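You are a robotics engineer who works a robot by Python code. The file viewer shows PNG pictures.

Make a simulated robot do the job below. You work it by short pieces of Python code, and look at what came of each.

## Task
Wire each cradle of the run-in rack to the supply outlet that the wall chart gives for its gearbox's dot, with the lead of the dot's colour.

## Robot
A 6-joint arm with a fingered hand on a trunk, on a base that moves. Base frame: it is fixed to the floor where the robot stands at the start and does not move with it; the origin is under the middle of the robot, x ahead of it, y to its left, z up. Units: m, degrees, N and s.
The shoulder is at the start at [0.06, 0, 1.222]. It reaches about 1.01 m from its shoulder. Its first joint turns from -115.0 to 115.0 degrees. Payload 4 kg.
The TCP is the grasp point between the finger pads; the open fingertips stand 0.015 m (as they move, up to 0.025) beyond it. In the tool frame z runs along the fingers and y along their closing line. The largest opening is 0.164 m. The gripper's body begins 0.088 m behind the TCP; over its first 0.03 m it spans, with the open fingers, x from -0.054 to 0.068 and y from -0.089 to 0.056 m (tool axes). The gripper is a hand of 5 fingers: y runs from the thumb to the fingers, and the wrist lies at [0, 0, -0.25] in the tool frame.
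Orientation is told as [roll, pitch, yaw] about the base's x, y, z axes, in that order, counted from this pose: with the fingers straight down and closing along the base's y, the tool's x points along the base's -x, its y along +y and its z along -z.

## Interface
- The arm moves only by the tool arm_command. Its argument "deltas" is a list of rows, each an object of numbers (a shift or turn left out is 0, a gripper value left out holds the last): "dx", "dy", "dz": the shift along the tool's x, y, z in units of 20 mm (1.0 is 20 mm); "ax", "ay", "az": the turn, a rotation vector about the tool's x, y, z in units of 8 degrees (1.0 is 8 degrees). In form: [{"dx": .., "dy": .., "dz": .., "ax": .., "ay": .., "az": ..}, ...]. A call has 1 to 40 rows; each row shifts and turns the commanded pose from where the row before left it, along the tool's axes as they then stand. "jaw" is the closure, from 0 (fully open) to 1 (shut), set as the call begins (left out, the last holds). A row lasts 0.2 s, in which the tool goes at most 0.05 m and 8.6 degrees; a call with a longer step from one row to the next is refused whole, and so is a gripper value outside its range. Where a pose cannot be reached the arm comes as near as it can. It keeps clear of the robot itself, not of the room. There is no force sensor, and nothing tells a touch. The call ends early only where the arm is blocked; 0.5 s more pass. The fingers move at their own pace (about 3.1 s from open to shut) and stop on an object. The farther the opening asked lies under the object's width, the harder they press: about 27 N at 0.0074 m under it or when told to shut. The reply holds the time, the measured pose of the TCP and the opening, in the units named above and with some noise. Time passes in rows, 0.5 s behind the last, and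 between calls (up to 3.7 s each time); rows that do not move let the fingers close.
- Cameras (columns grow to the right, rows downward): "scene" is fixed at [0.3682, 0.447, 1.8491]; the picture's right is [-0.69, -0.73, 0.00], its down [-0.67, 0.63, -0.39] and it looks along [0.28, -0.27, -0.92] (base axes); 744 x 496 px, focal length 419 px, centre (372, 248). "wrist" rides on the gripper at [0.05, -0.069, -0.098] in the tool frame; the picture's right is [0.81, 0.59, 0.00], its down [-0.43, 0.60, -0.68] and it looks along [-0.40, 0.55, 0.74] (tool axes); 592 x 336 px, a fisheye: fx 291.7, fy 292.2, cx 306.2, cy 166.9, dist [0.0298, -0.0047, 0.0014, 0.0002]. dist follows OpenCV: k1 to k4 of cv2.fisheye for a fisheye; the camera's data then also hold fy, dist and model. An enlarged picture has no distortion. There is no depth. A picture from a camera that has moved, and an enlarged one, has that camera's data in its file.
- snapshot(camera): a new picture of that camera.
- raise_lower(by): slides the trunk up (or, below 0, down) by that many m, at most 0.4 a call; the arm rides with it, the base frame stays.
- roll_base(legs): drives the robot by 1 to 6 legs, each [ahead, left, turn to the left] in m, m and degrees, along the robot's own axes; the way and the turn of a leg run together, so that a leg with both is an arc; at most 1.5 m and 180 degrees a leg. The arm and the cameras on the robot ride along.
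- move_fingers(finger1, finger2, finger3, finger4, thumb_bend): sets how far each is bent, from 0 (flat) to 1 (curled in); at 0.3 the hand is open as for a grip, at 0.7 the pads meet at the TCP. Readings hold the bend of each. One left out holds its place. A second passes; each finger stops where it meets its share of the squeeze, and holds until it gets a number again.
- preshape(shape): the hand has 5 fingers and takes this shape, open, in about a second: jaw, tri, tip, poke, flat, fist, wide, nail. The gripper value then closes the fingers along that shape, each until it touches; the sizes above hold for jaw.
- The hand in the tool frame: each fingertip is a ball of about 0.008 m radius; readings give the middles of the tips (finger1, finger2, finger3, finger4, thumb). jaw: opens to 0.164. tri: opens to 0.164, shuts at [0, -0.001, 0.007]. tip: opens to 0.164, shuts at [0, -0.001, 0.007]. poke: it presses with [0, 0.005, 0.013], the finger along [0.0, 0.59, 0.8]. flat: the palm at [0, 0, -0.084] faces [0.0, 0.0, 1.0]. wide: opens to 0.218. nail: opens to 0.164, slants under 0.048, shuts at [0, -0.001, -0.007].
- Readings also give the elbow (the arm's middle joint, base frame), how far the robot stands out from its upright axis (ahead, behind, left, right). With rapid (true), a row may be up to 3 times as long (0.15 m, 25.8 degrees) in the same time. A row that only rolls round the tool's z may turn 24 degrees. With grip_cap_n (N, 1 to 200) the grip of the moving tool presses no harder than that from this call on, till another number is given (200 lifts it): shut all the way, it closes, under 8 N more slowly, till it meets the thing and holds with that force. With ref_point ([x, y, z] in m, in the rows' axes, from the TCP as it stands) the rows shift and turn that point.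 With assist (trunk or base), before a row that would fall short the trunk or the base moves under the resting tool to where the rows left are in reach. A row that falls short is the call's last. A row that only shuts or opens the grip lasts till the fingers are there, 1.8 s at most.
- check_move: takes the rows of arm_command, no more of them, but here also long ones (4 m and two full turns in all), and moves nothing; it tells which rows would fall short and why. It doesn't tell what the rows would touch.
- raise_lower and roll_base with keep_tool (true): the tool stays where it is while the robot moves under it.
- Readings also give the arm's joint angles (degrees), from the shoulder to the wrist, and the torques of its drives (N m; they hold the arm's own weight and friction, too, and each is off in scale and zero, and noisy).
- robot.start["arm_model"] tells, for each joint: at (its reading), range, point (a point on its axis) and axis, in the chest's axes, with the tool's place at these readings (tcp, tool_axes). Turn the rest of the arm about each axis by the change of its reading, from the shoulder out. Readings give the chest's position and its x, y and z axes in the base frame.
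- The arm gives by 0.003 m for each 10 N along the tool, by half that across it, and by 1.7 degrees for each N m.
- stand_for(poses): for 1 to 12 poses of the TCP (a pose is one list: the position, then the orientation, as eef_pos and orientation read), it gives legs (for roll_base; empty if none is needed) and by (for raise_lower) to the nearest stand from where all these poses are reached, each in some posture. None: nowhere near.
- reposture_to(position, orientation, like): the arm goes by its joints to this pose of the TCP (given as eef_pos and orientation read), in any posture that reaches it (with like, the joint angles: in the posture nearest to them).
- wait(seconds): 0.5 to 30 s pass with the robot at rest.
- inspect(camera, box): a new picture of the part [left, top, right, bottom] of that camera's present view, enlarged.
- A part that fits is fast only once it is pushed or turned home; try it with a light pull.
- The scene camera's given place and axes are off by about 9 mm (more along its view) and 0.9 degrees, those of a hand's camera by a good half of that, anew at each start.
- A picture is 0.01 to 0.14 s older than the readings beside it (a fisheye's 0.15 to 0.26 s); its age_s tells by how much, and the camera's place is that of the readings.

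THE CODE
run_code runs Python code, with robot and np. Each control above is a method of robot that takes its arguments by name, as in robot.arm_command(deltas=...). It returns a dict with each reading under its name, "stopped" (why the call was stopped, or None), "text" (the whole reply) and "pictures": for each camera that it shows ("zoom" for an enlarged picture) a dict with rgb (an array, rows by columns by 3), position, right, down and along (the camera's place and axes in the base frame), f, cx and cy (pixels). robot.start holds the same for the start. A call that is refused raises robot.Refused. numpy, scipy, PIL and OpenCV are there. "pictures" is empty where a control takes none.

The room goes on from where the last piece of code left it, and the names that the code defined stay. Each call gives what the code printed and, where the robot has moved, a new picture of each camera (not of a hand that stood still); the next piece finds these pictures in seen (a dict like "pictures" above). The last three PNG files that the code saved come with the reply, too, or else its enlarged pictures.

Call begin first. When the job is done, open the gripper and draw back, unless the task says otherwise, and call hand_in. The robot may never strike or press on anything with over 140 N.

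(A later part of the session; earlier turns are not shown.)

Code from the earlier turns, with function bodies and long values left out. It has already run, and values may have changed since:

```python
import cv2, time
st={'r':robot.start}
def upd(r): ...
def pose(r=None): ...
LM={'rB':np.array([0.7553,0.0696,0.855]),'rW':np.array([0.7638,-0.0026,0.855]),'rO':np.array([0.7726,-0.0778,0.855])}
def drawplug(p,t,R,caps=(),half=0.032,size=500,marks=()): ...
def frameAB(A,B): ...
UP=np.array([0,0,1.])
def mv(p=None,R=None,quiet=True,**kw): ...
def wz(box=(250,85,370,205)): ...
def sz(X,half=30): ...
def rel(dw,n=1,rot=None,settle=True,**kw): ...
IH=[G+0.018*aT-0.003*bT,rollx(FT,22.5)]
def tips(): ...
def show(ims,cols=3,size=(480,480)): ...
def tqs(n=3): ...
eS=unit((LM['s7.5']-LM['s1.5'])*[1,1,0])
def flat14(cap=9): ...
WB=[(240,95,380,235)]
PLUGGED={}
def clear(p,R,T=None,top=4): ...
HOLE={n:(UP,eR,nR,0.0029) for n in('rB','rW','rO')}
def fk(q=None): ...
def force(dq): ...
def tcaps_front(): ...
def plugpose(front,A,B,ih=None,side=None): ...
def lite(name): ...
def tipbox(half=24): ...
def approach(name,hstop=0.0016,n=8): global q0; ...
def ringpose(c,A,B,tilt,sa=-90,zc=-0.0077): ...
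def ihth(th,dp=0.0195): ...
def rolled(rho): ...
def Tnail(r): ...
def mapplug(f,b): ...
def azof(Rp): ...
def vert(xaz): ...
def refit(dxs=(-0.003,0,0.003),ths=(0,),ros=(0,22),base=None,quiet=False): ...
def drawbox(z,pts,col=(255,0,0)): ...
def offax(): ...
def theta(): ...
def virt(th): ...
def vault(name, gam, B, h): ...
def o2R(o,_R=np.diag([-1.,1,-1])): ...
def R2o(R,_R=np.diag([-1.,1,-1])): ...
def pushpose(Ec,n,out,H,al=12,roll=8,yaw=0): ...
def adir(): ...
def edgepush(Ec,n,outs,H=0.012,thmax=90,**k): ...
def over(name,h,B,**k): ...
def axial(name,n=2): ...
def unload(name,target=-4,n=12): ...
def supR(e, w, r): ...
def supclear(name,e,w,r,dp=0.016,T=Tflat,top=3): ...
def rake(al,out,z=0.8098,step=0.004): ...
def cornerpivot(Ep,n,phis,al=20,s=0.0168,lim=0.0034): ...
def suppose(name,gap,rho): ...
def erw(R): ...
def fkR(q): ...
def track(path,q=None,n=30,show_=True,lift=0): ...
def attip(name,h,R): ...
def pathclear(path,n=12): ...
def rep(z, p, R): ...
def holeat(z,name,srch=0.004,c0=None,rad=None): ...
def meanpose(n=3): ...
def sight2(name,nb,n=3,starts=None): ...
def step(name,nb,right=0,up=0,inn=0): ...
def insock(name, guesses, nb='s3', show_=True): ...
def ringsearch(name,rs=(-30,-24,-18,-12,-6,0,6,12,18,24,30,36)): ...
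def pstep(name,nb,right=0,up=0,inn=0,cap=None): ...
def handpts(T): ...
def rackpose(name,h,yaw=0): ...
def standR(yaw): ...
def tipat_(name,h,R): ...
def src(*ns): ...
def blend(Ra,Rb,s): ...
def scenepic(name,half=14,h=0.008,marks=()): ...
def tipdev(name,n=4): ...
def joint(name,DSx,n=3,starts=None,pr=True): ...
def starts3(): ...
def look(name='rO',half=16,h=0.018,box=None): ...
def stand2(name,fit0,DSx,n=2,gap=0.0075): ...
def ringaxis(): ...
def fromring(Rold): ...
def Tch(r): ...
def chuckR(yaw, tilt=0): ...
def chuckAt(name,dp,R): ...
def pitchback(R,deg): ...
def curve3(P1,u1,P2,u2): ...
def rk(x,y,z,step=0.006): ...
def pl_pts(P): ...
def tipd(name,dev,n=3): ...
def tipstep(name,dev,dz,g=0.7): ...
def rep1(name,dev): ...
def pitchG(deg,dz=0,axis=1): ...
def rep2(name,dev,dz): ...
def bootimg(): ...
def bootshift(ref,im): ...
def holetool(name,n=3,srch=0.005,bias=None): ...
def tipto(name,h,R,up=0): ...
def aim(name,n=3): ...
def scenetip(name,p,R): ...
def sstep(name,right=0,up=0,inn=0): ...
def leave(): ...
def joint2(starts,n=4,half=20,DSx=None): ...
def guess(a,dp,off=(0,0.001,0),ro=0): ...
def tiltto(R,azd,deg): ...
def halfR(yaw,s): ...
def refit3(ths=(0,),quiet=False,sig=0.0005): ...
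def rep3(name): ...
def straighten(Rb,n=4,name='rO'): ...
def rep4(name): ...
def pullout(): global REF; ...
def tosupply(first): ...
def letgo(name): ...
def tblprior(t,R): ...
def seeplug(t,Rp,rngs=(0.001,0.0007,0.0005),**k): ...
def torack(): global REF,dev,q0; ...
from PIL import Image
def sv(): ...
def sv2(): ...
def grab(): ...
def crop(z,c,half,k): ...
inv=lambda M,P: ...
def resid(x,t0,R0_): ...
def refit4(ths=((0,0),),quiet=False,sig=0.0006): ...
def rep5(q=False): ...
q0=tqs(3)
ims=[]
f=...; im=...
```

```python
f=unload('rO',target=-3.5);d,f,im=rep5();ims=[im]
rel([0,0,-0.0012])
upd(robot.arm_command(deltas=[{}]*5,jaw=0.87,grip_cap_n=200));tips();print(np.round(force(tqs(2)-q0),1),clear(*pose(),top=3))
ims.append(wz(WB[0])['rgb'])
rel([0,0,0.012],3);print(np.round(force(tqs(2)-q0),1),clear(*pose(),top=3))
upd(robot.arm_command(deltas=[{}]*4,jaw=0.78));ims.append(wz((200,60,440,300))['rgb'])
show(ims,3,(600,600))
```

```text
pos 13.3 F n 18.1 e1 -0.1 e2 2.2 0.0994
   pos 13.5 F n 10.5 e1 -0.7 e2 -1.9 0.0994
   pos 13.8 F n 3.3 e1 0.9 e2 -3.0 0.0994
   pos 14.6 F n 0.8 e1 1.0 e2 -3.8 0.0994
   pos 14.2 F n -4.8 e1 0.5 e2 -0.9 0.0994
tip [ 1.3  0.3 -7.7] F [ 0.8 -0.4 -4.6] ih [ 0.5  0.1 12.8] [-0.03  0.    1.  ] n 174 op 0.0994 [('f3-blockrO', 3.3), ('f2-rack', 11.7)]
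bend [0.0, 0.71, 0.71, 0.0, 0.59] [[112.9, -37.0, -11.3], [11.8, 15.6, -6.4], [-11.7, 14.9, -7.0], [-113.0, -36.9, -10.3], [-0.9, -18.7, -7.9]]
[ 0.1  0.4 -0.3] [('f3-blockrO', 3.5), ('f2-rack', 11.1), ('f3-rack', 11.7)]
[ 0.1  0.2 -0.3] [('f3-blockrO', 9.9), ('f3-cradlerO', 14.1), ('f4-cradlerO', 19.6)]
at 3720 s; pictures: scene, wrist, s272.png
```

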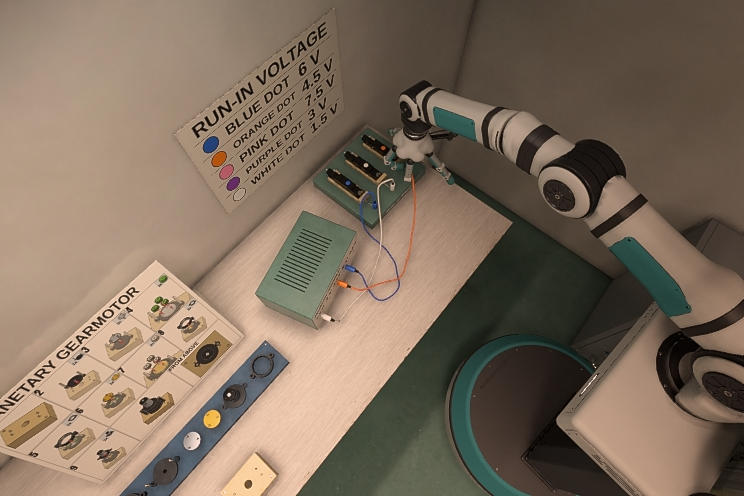

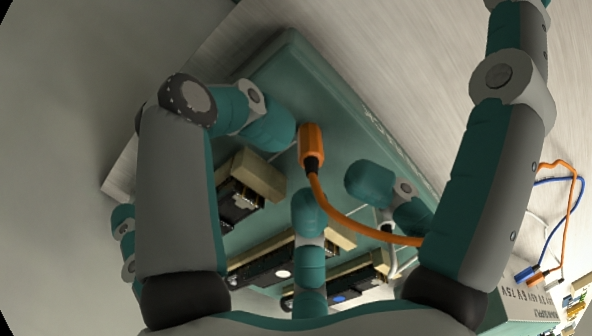

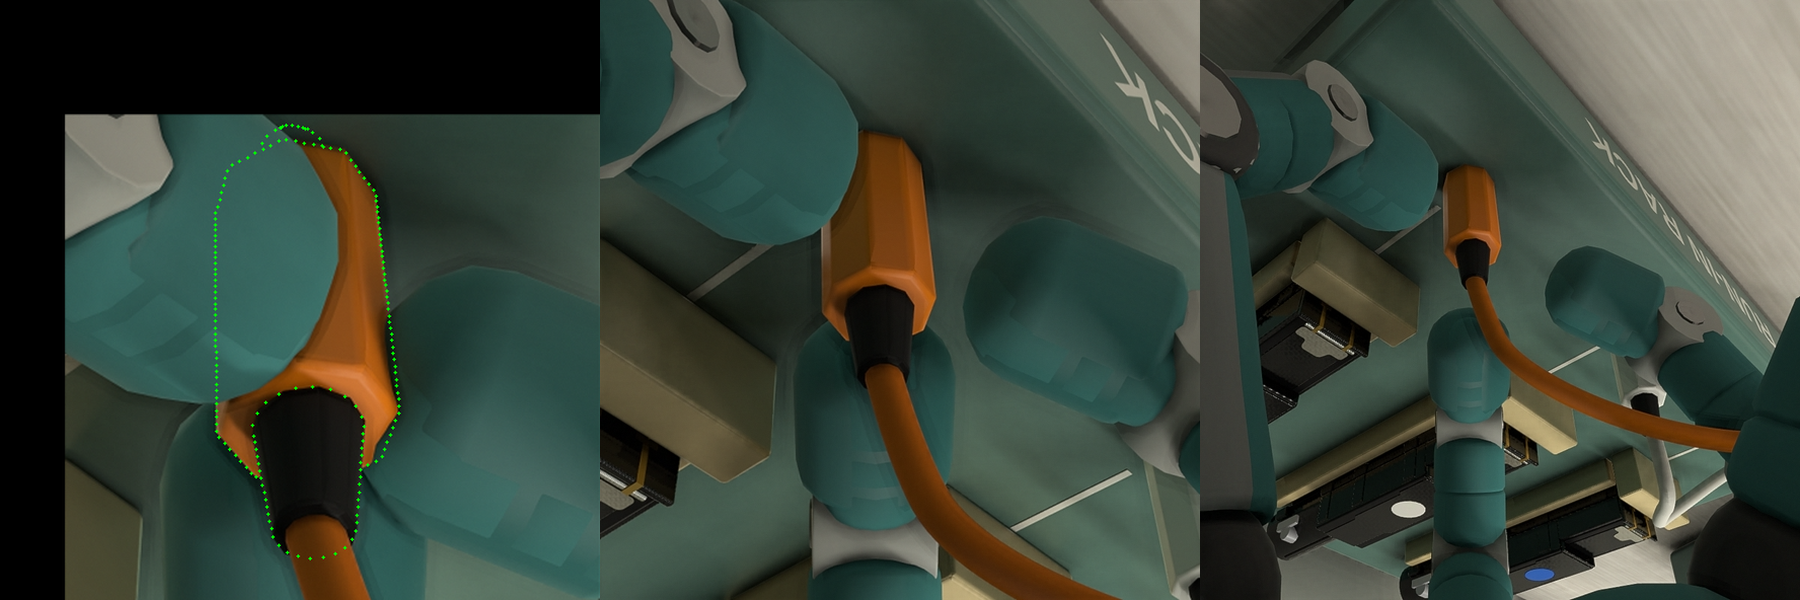

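```python
PLUGGED['rO']=(LM['rO'].copy(),UP.copy());ims=[]
for dw in ([0,0.002,0.015],[0.004,0.002,0.02],[0.004,0,0.025],[0,0,0.04]):
    rel(dw,4);f=force(tqs(2)-q0);print(np.round(f,1),clear(*pose(),top=2));ims.append(wz((200,30,500,330))['rgb'])
    if np.linalg.norm(f[:2])>1.5 or f[2]<-3.5: print('check');break
show(ims,4)
```

```text
[-0.1  0.2  0.1] [('th-plugrO', 11.4), ('f3-plugrO', 15.6)]
[-0.1  0.3 -0.4] [('th-plugrO', 24.9), ('f2-plugrO', 30.1)]
[-0.   0.2 -0.4] [('th-plugrO', 49.4), ('f2-plugrO', 50.2)]
[ 0.   0.1 -0.6] [('th-plugrO', 88.8), ('f2-plugrO', 89.6)]
at 3731 s; pictures: scene, wrist, s273.png
```

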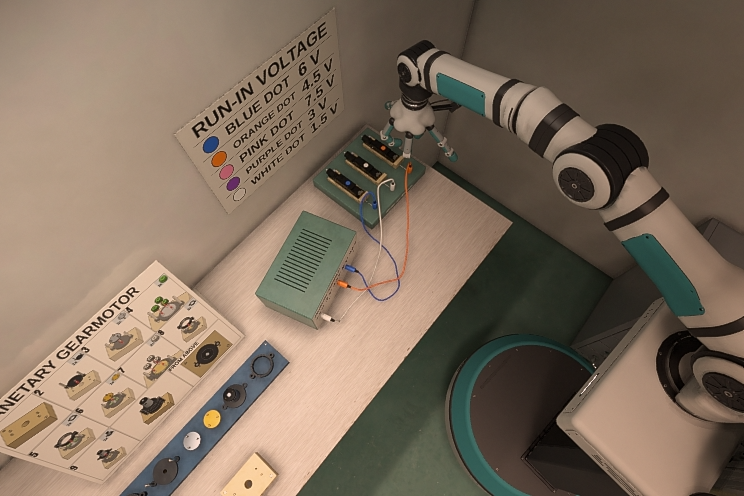

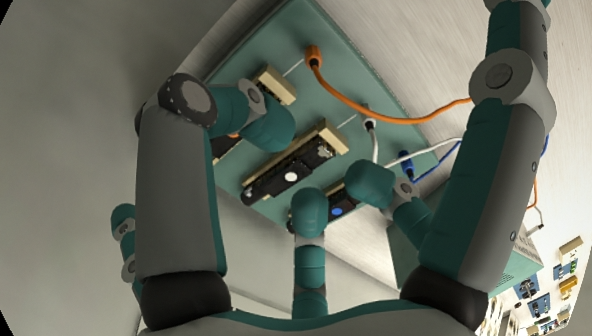

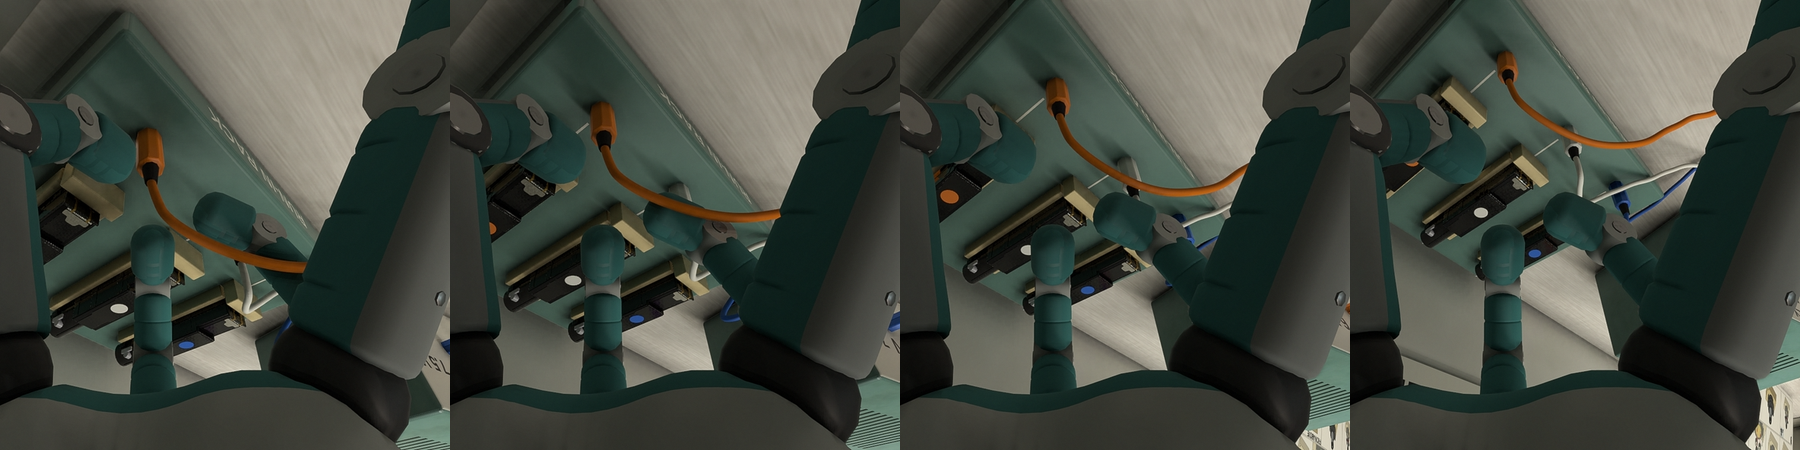

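```python
mv(np.array([0.68,-0.05,1.03]),vert(150),step=0.015,ang=4)
upd(robot.preshape(shape='jaw'));upd(robot.arm_command(deltas=[{}]*10,jaw=0.0,grip_cap_n=200))
mv(np.array([0.50,-0.10,1.08]),vert(100),step=0.015,ang=4);upd(robot.wait(seconds=2))
ims=[sz(LM[n]+0.012*HOLE[n][0],13)['rgb'] for n in ('rB','rW','rO','s1.5','s4.5','s6')]
show(ims,3,(560,560))
a=robot.inspect(camera='scene',box=[160,0,460,345])['pictures']['zoom']['rgb'];Image.fromarray(a).resize((a.shape[1]*2,a.shape[0]*2),Image.LANCZOS).save('fin.png')
s0=robot.start['pictures']['scene']['rgb'];s1_=robot.snapshot(camera='scene')['pictures']['scene']['rgb']
Image.fromarray(np.hstack([s0,s1_])).save('cmp.png')
```

```text
at 3741 s; pictures: scene, wrist, s274.png, fin.png, cmp.png
```

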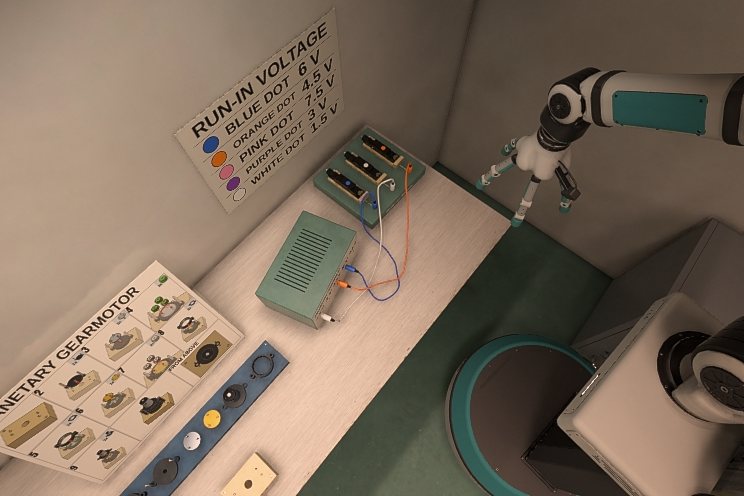

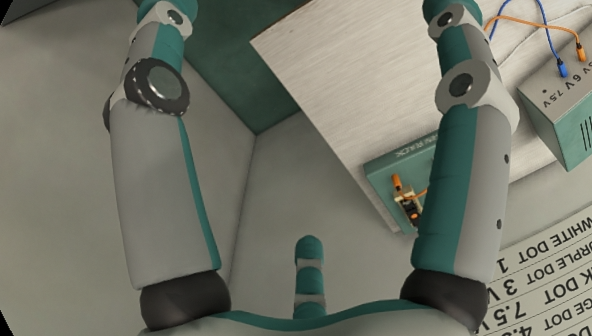

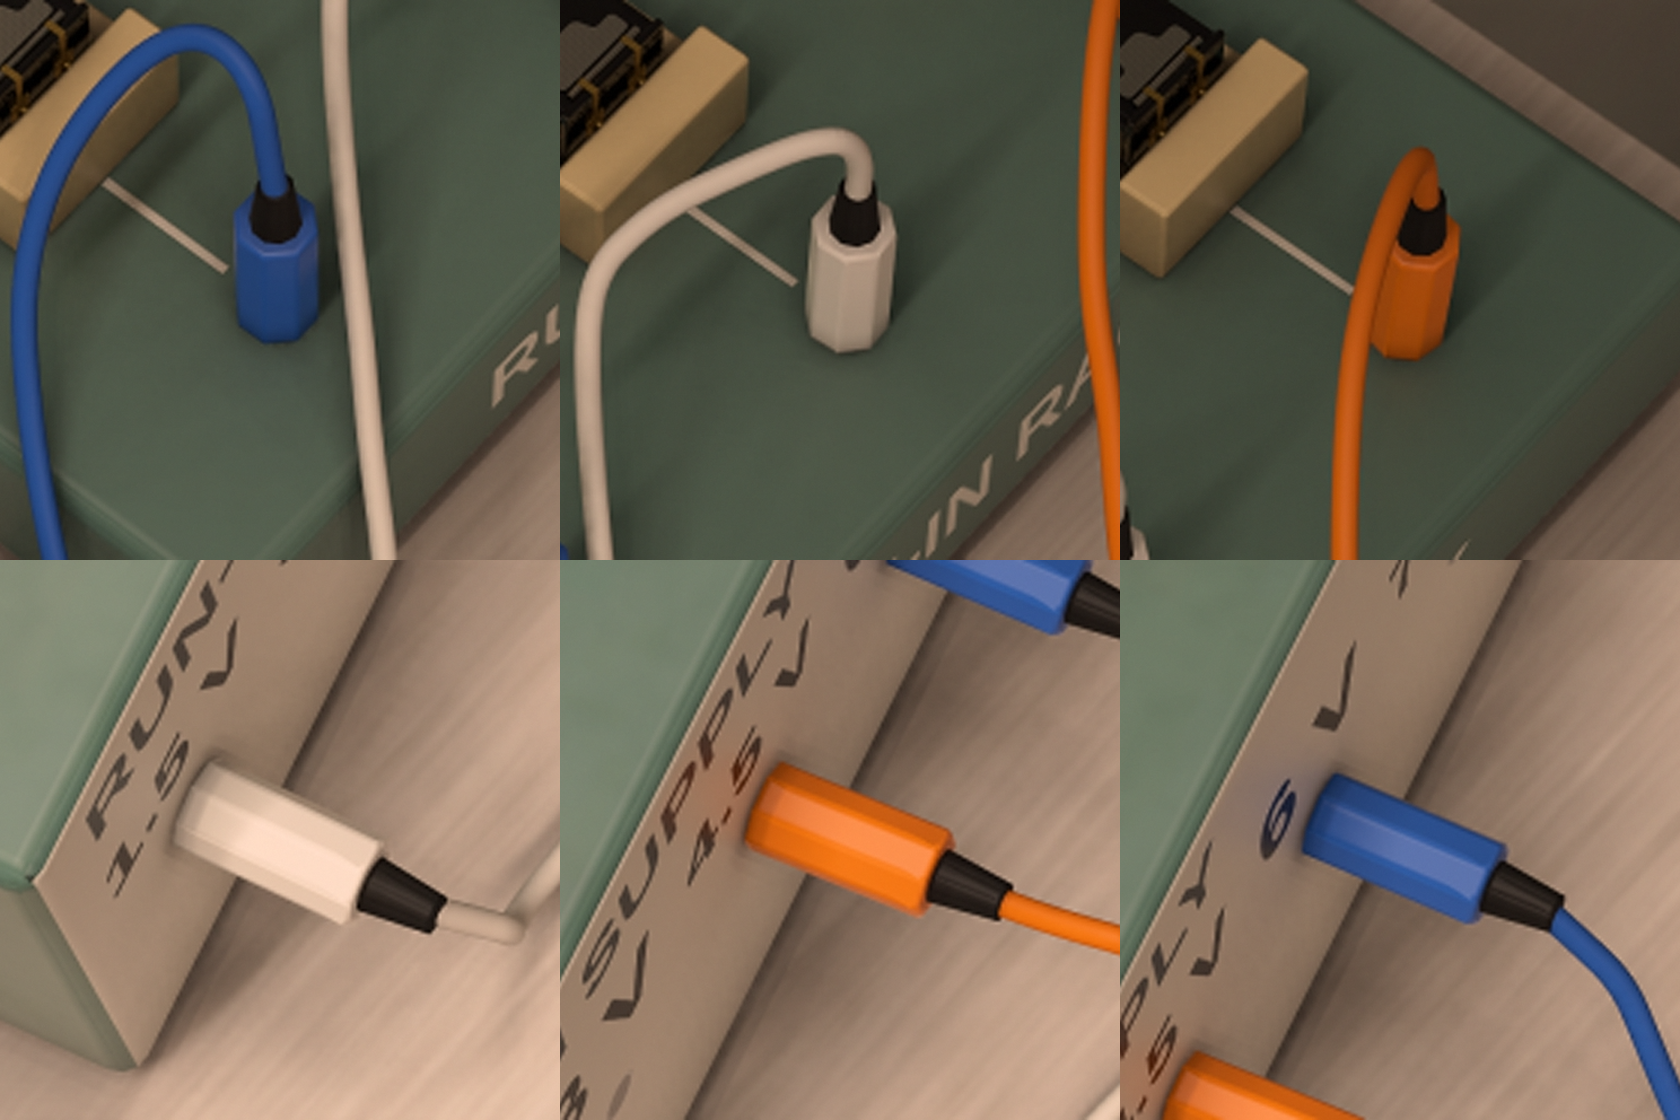

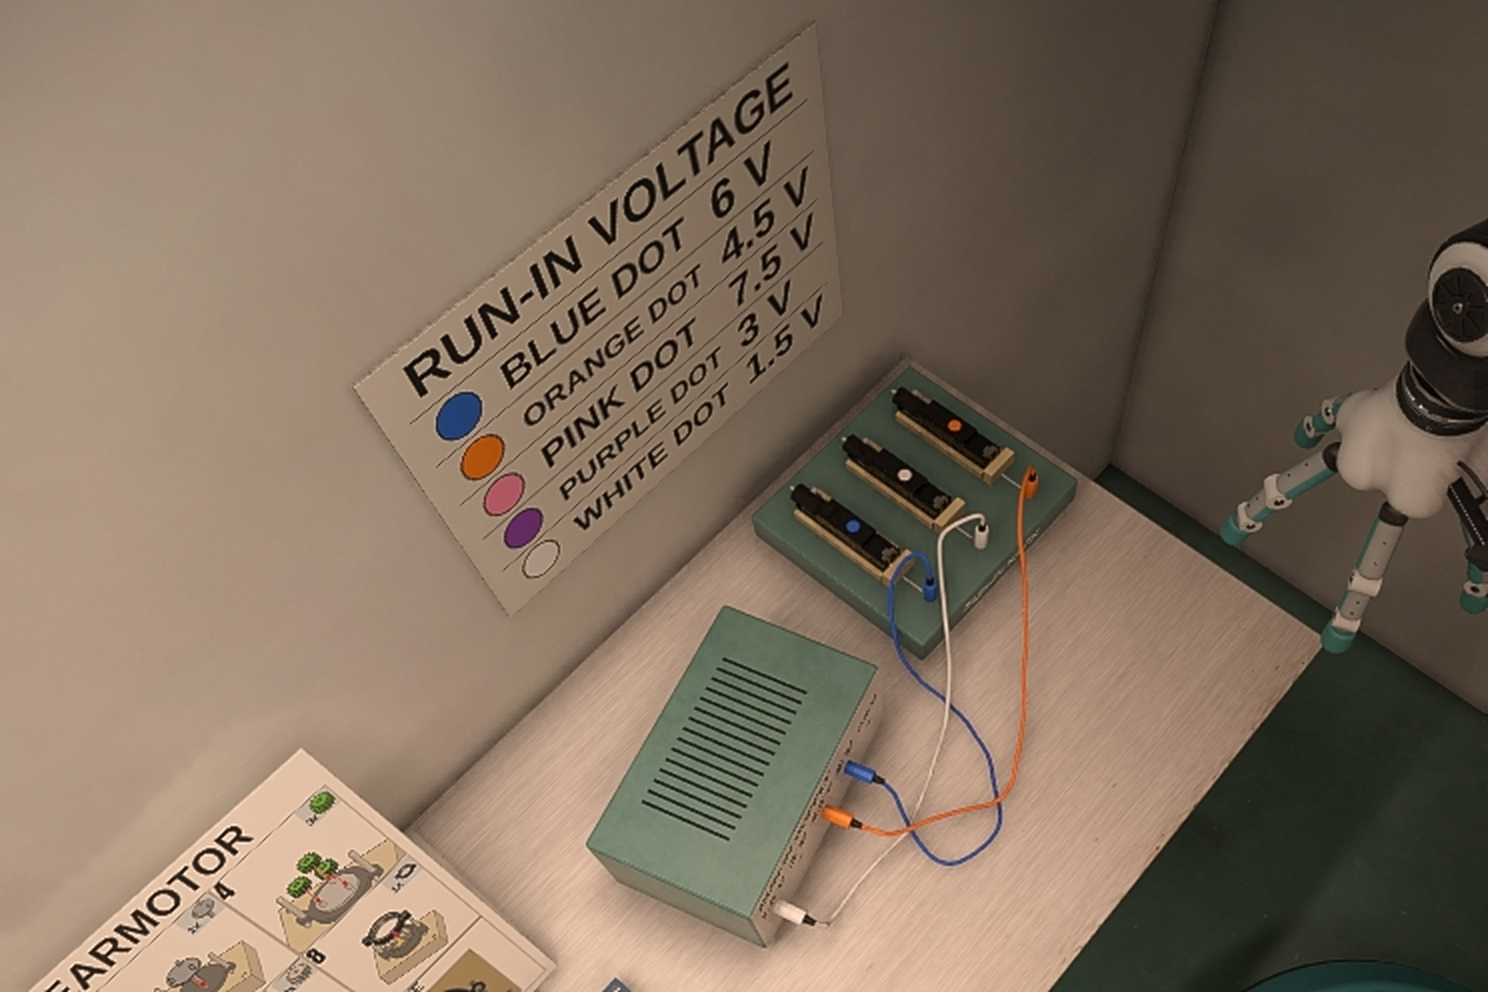

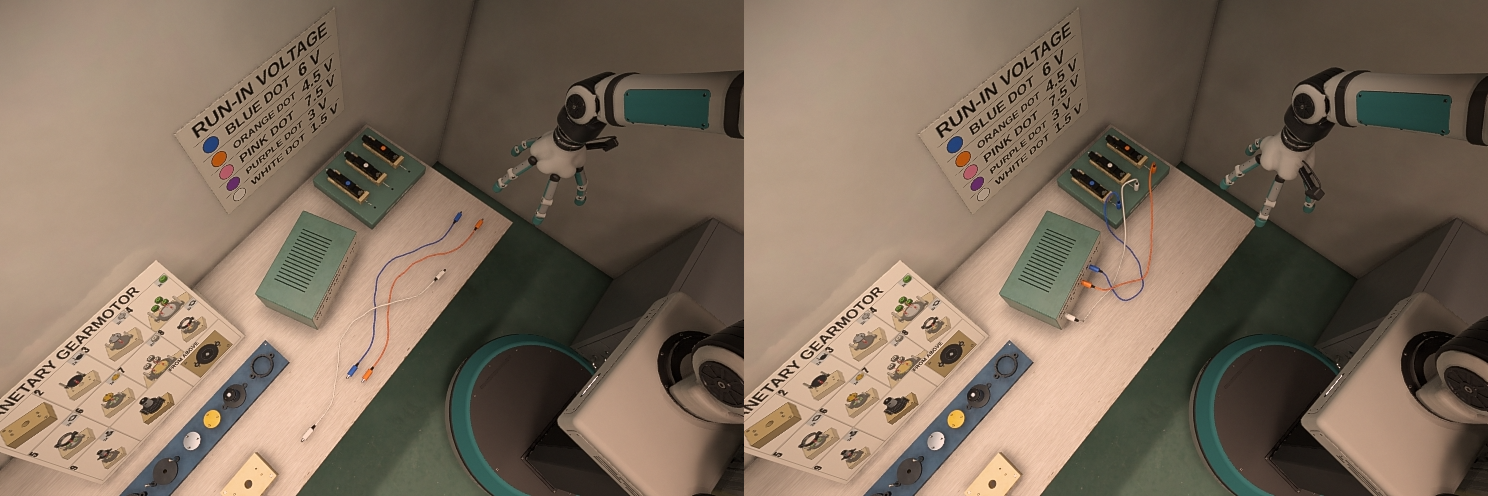

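```python
names=('rB','rW','rO','s1.5','s4.5','s6')
A_=[sz(LM[n]+0.012*HOLE[n][0],13) for n in names]
upd(robot.wait(seconds=20))
B_=[sz(LM[n]+0.012*HOLE[n][0],13) for n in names];ims=[]
for n,a,b in zip(names,A_,B_):
    g=lambda z:cv2.cvtColor(z['rgb'],cv2.COLOR_RGB2GRAY).astype(np.float32)[150:350,270:470]
    print(n,'shift px',np.round(cv2.phaseCorrelate(g(a),g(b))[0],2))
    ims.append(drawplug(b,LM[n],frameAB(-HOLE[n][0],eS),(),half=0.028))
show(ims,3,(500,500));print(st['r']['opening'],st['r']['eef_pos'])
```

```text
rB shift px [0.02 0.01]
rW shift px [-0.01 -0.  ]
rO shift px [0.03 0.  ]
s1.5 shift px [-0.01 -0.04]
s4.5 shift px [-0. -0.]
s6 shift px [-0.01  0.02]
0.1638 [0.4986, -0.1019, 1.0798]
at 3761 s; pictures: scene, wrist, s275.png
```

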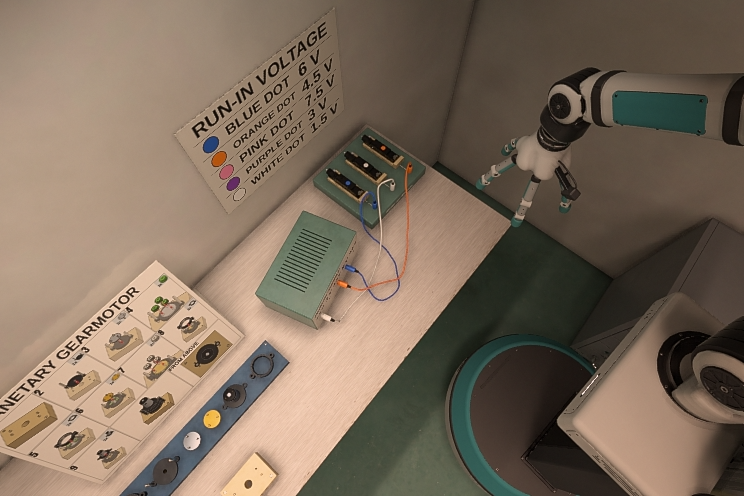

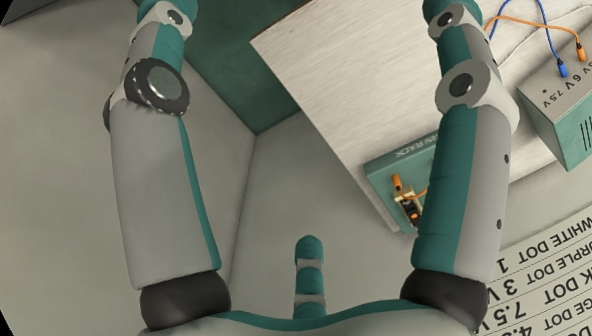

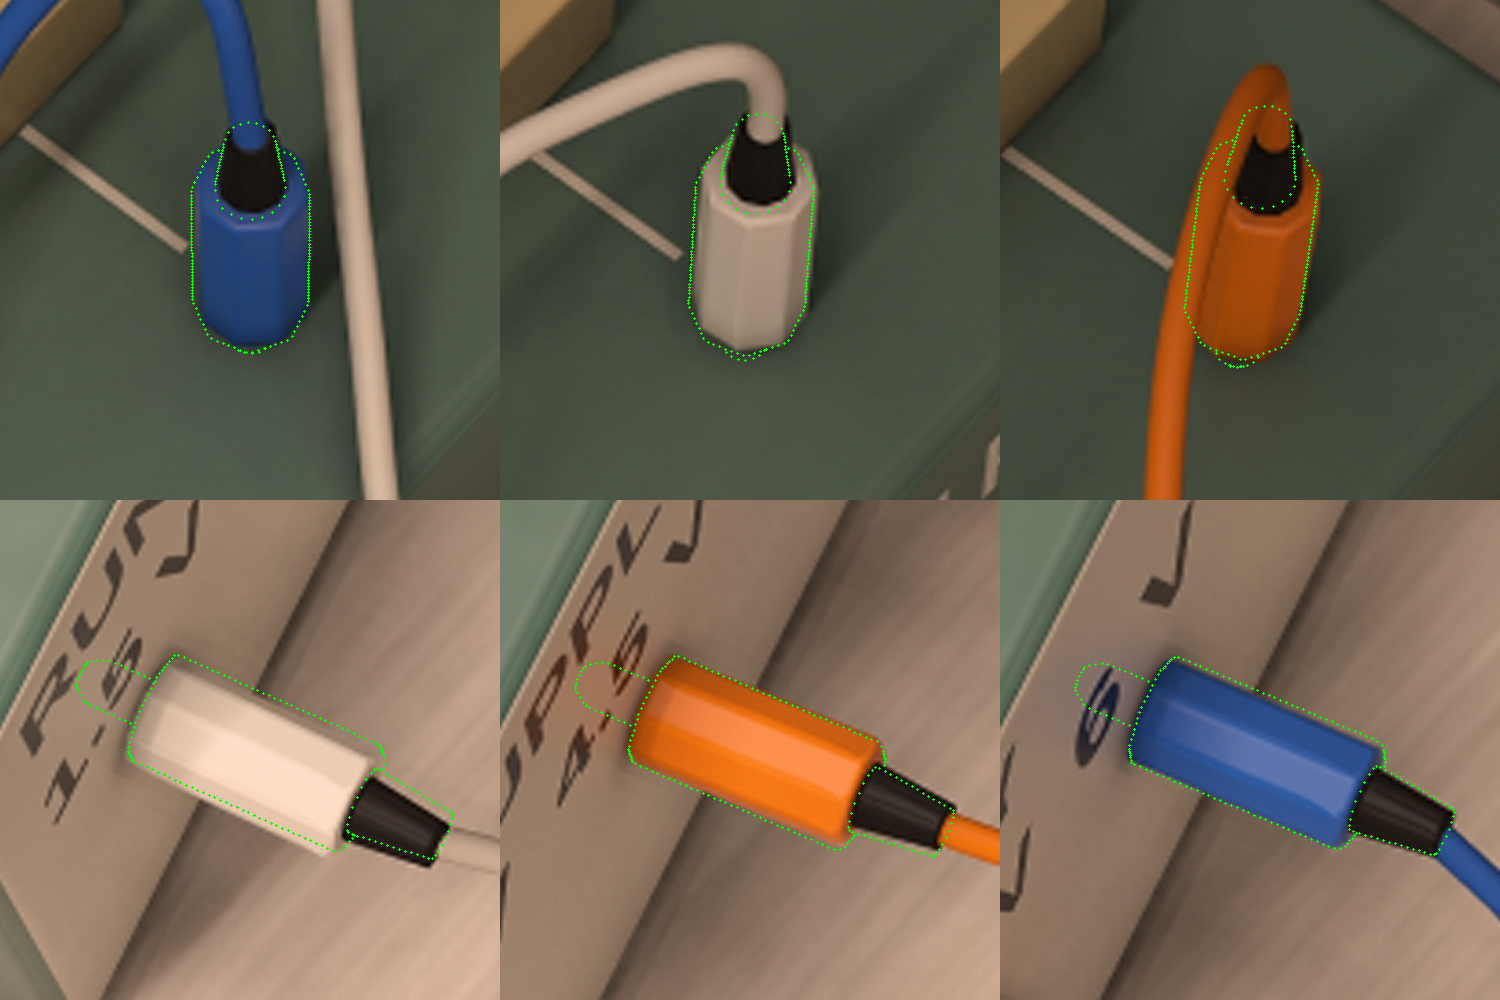

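Request:
hand_in()

```text
Handed in.
```

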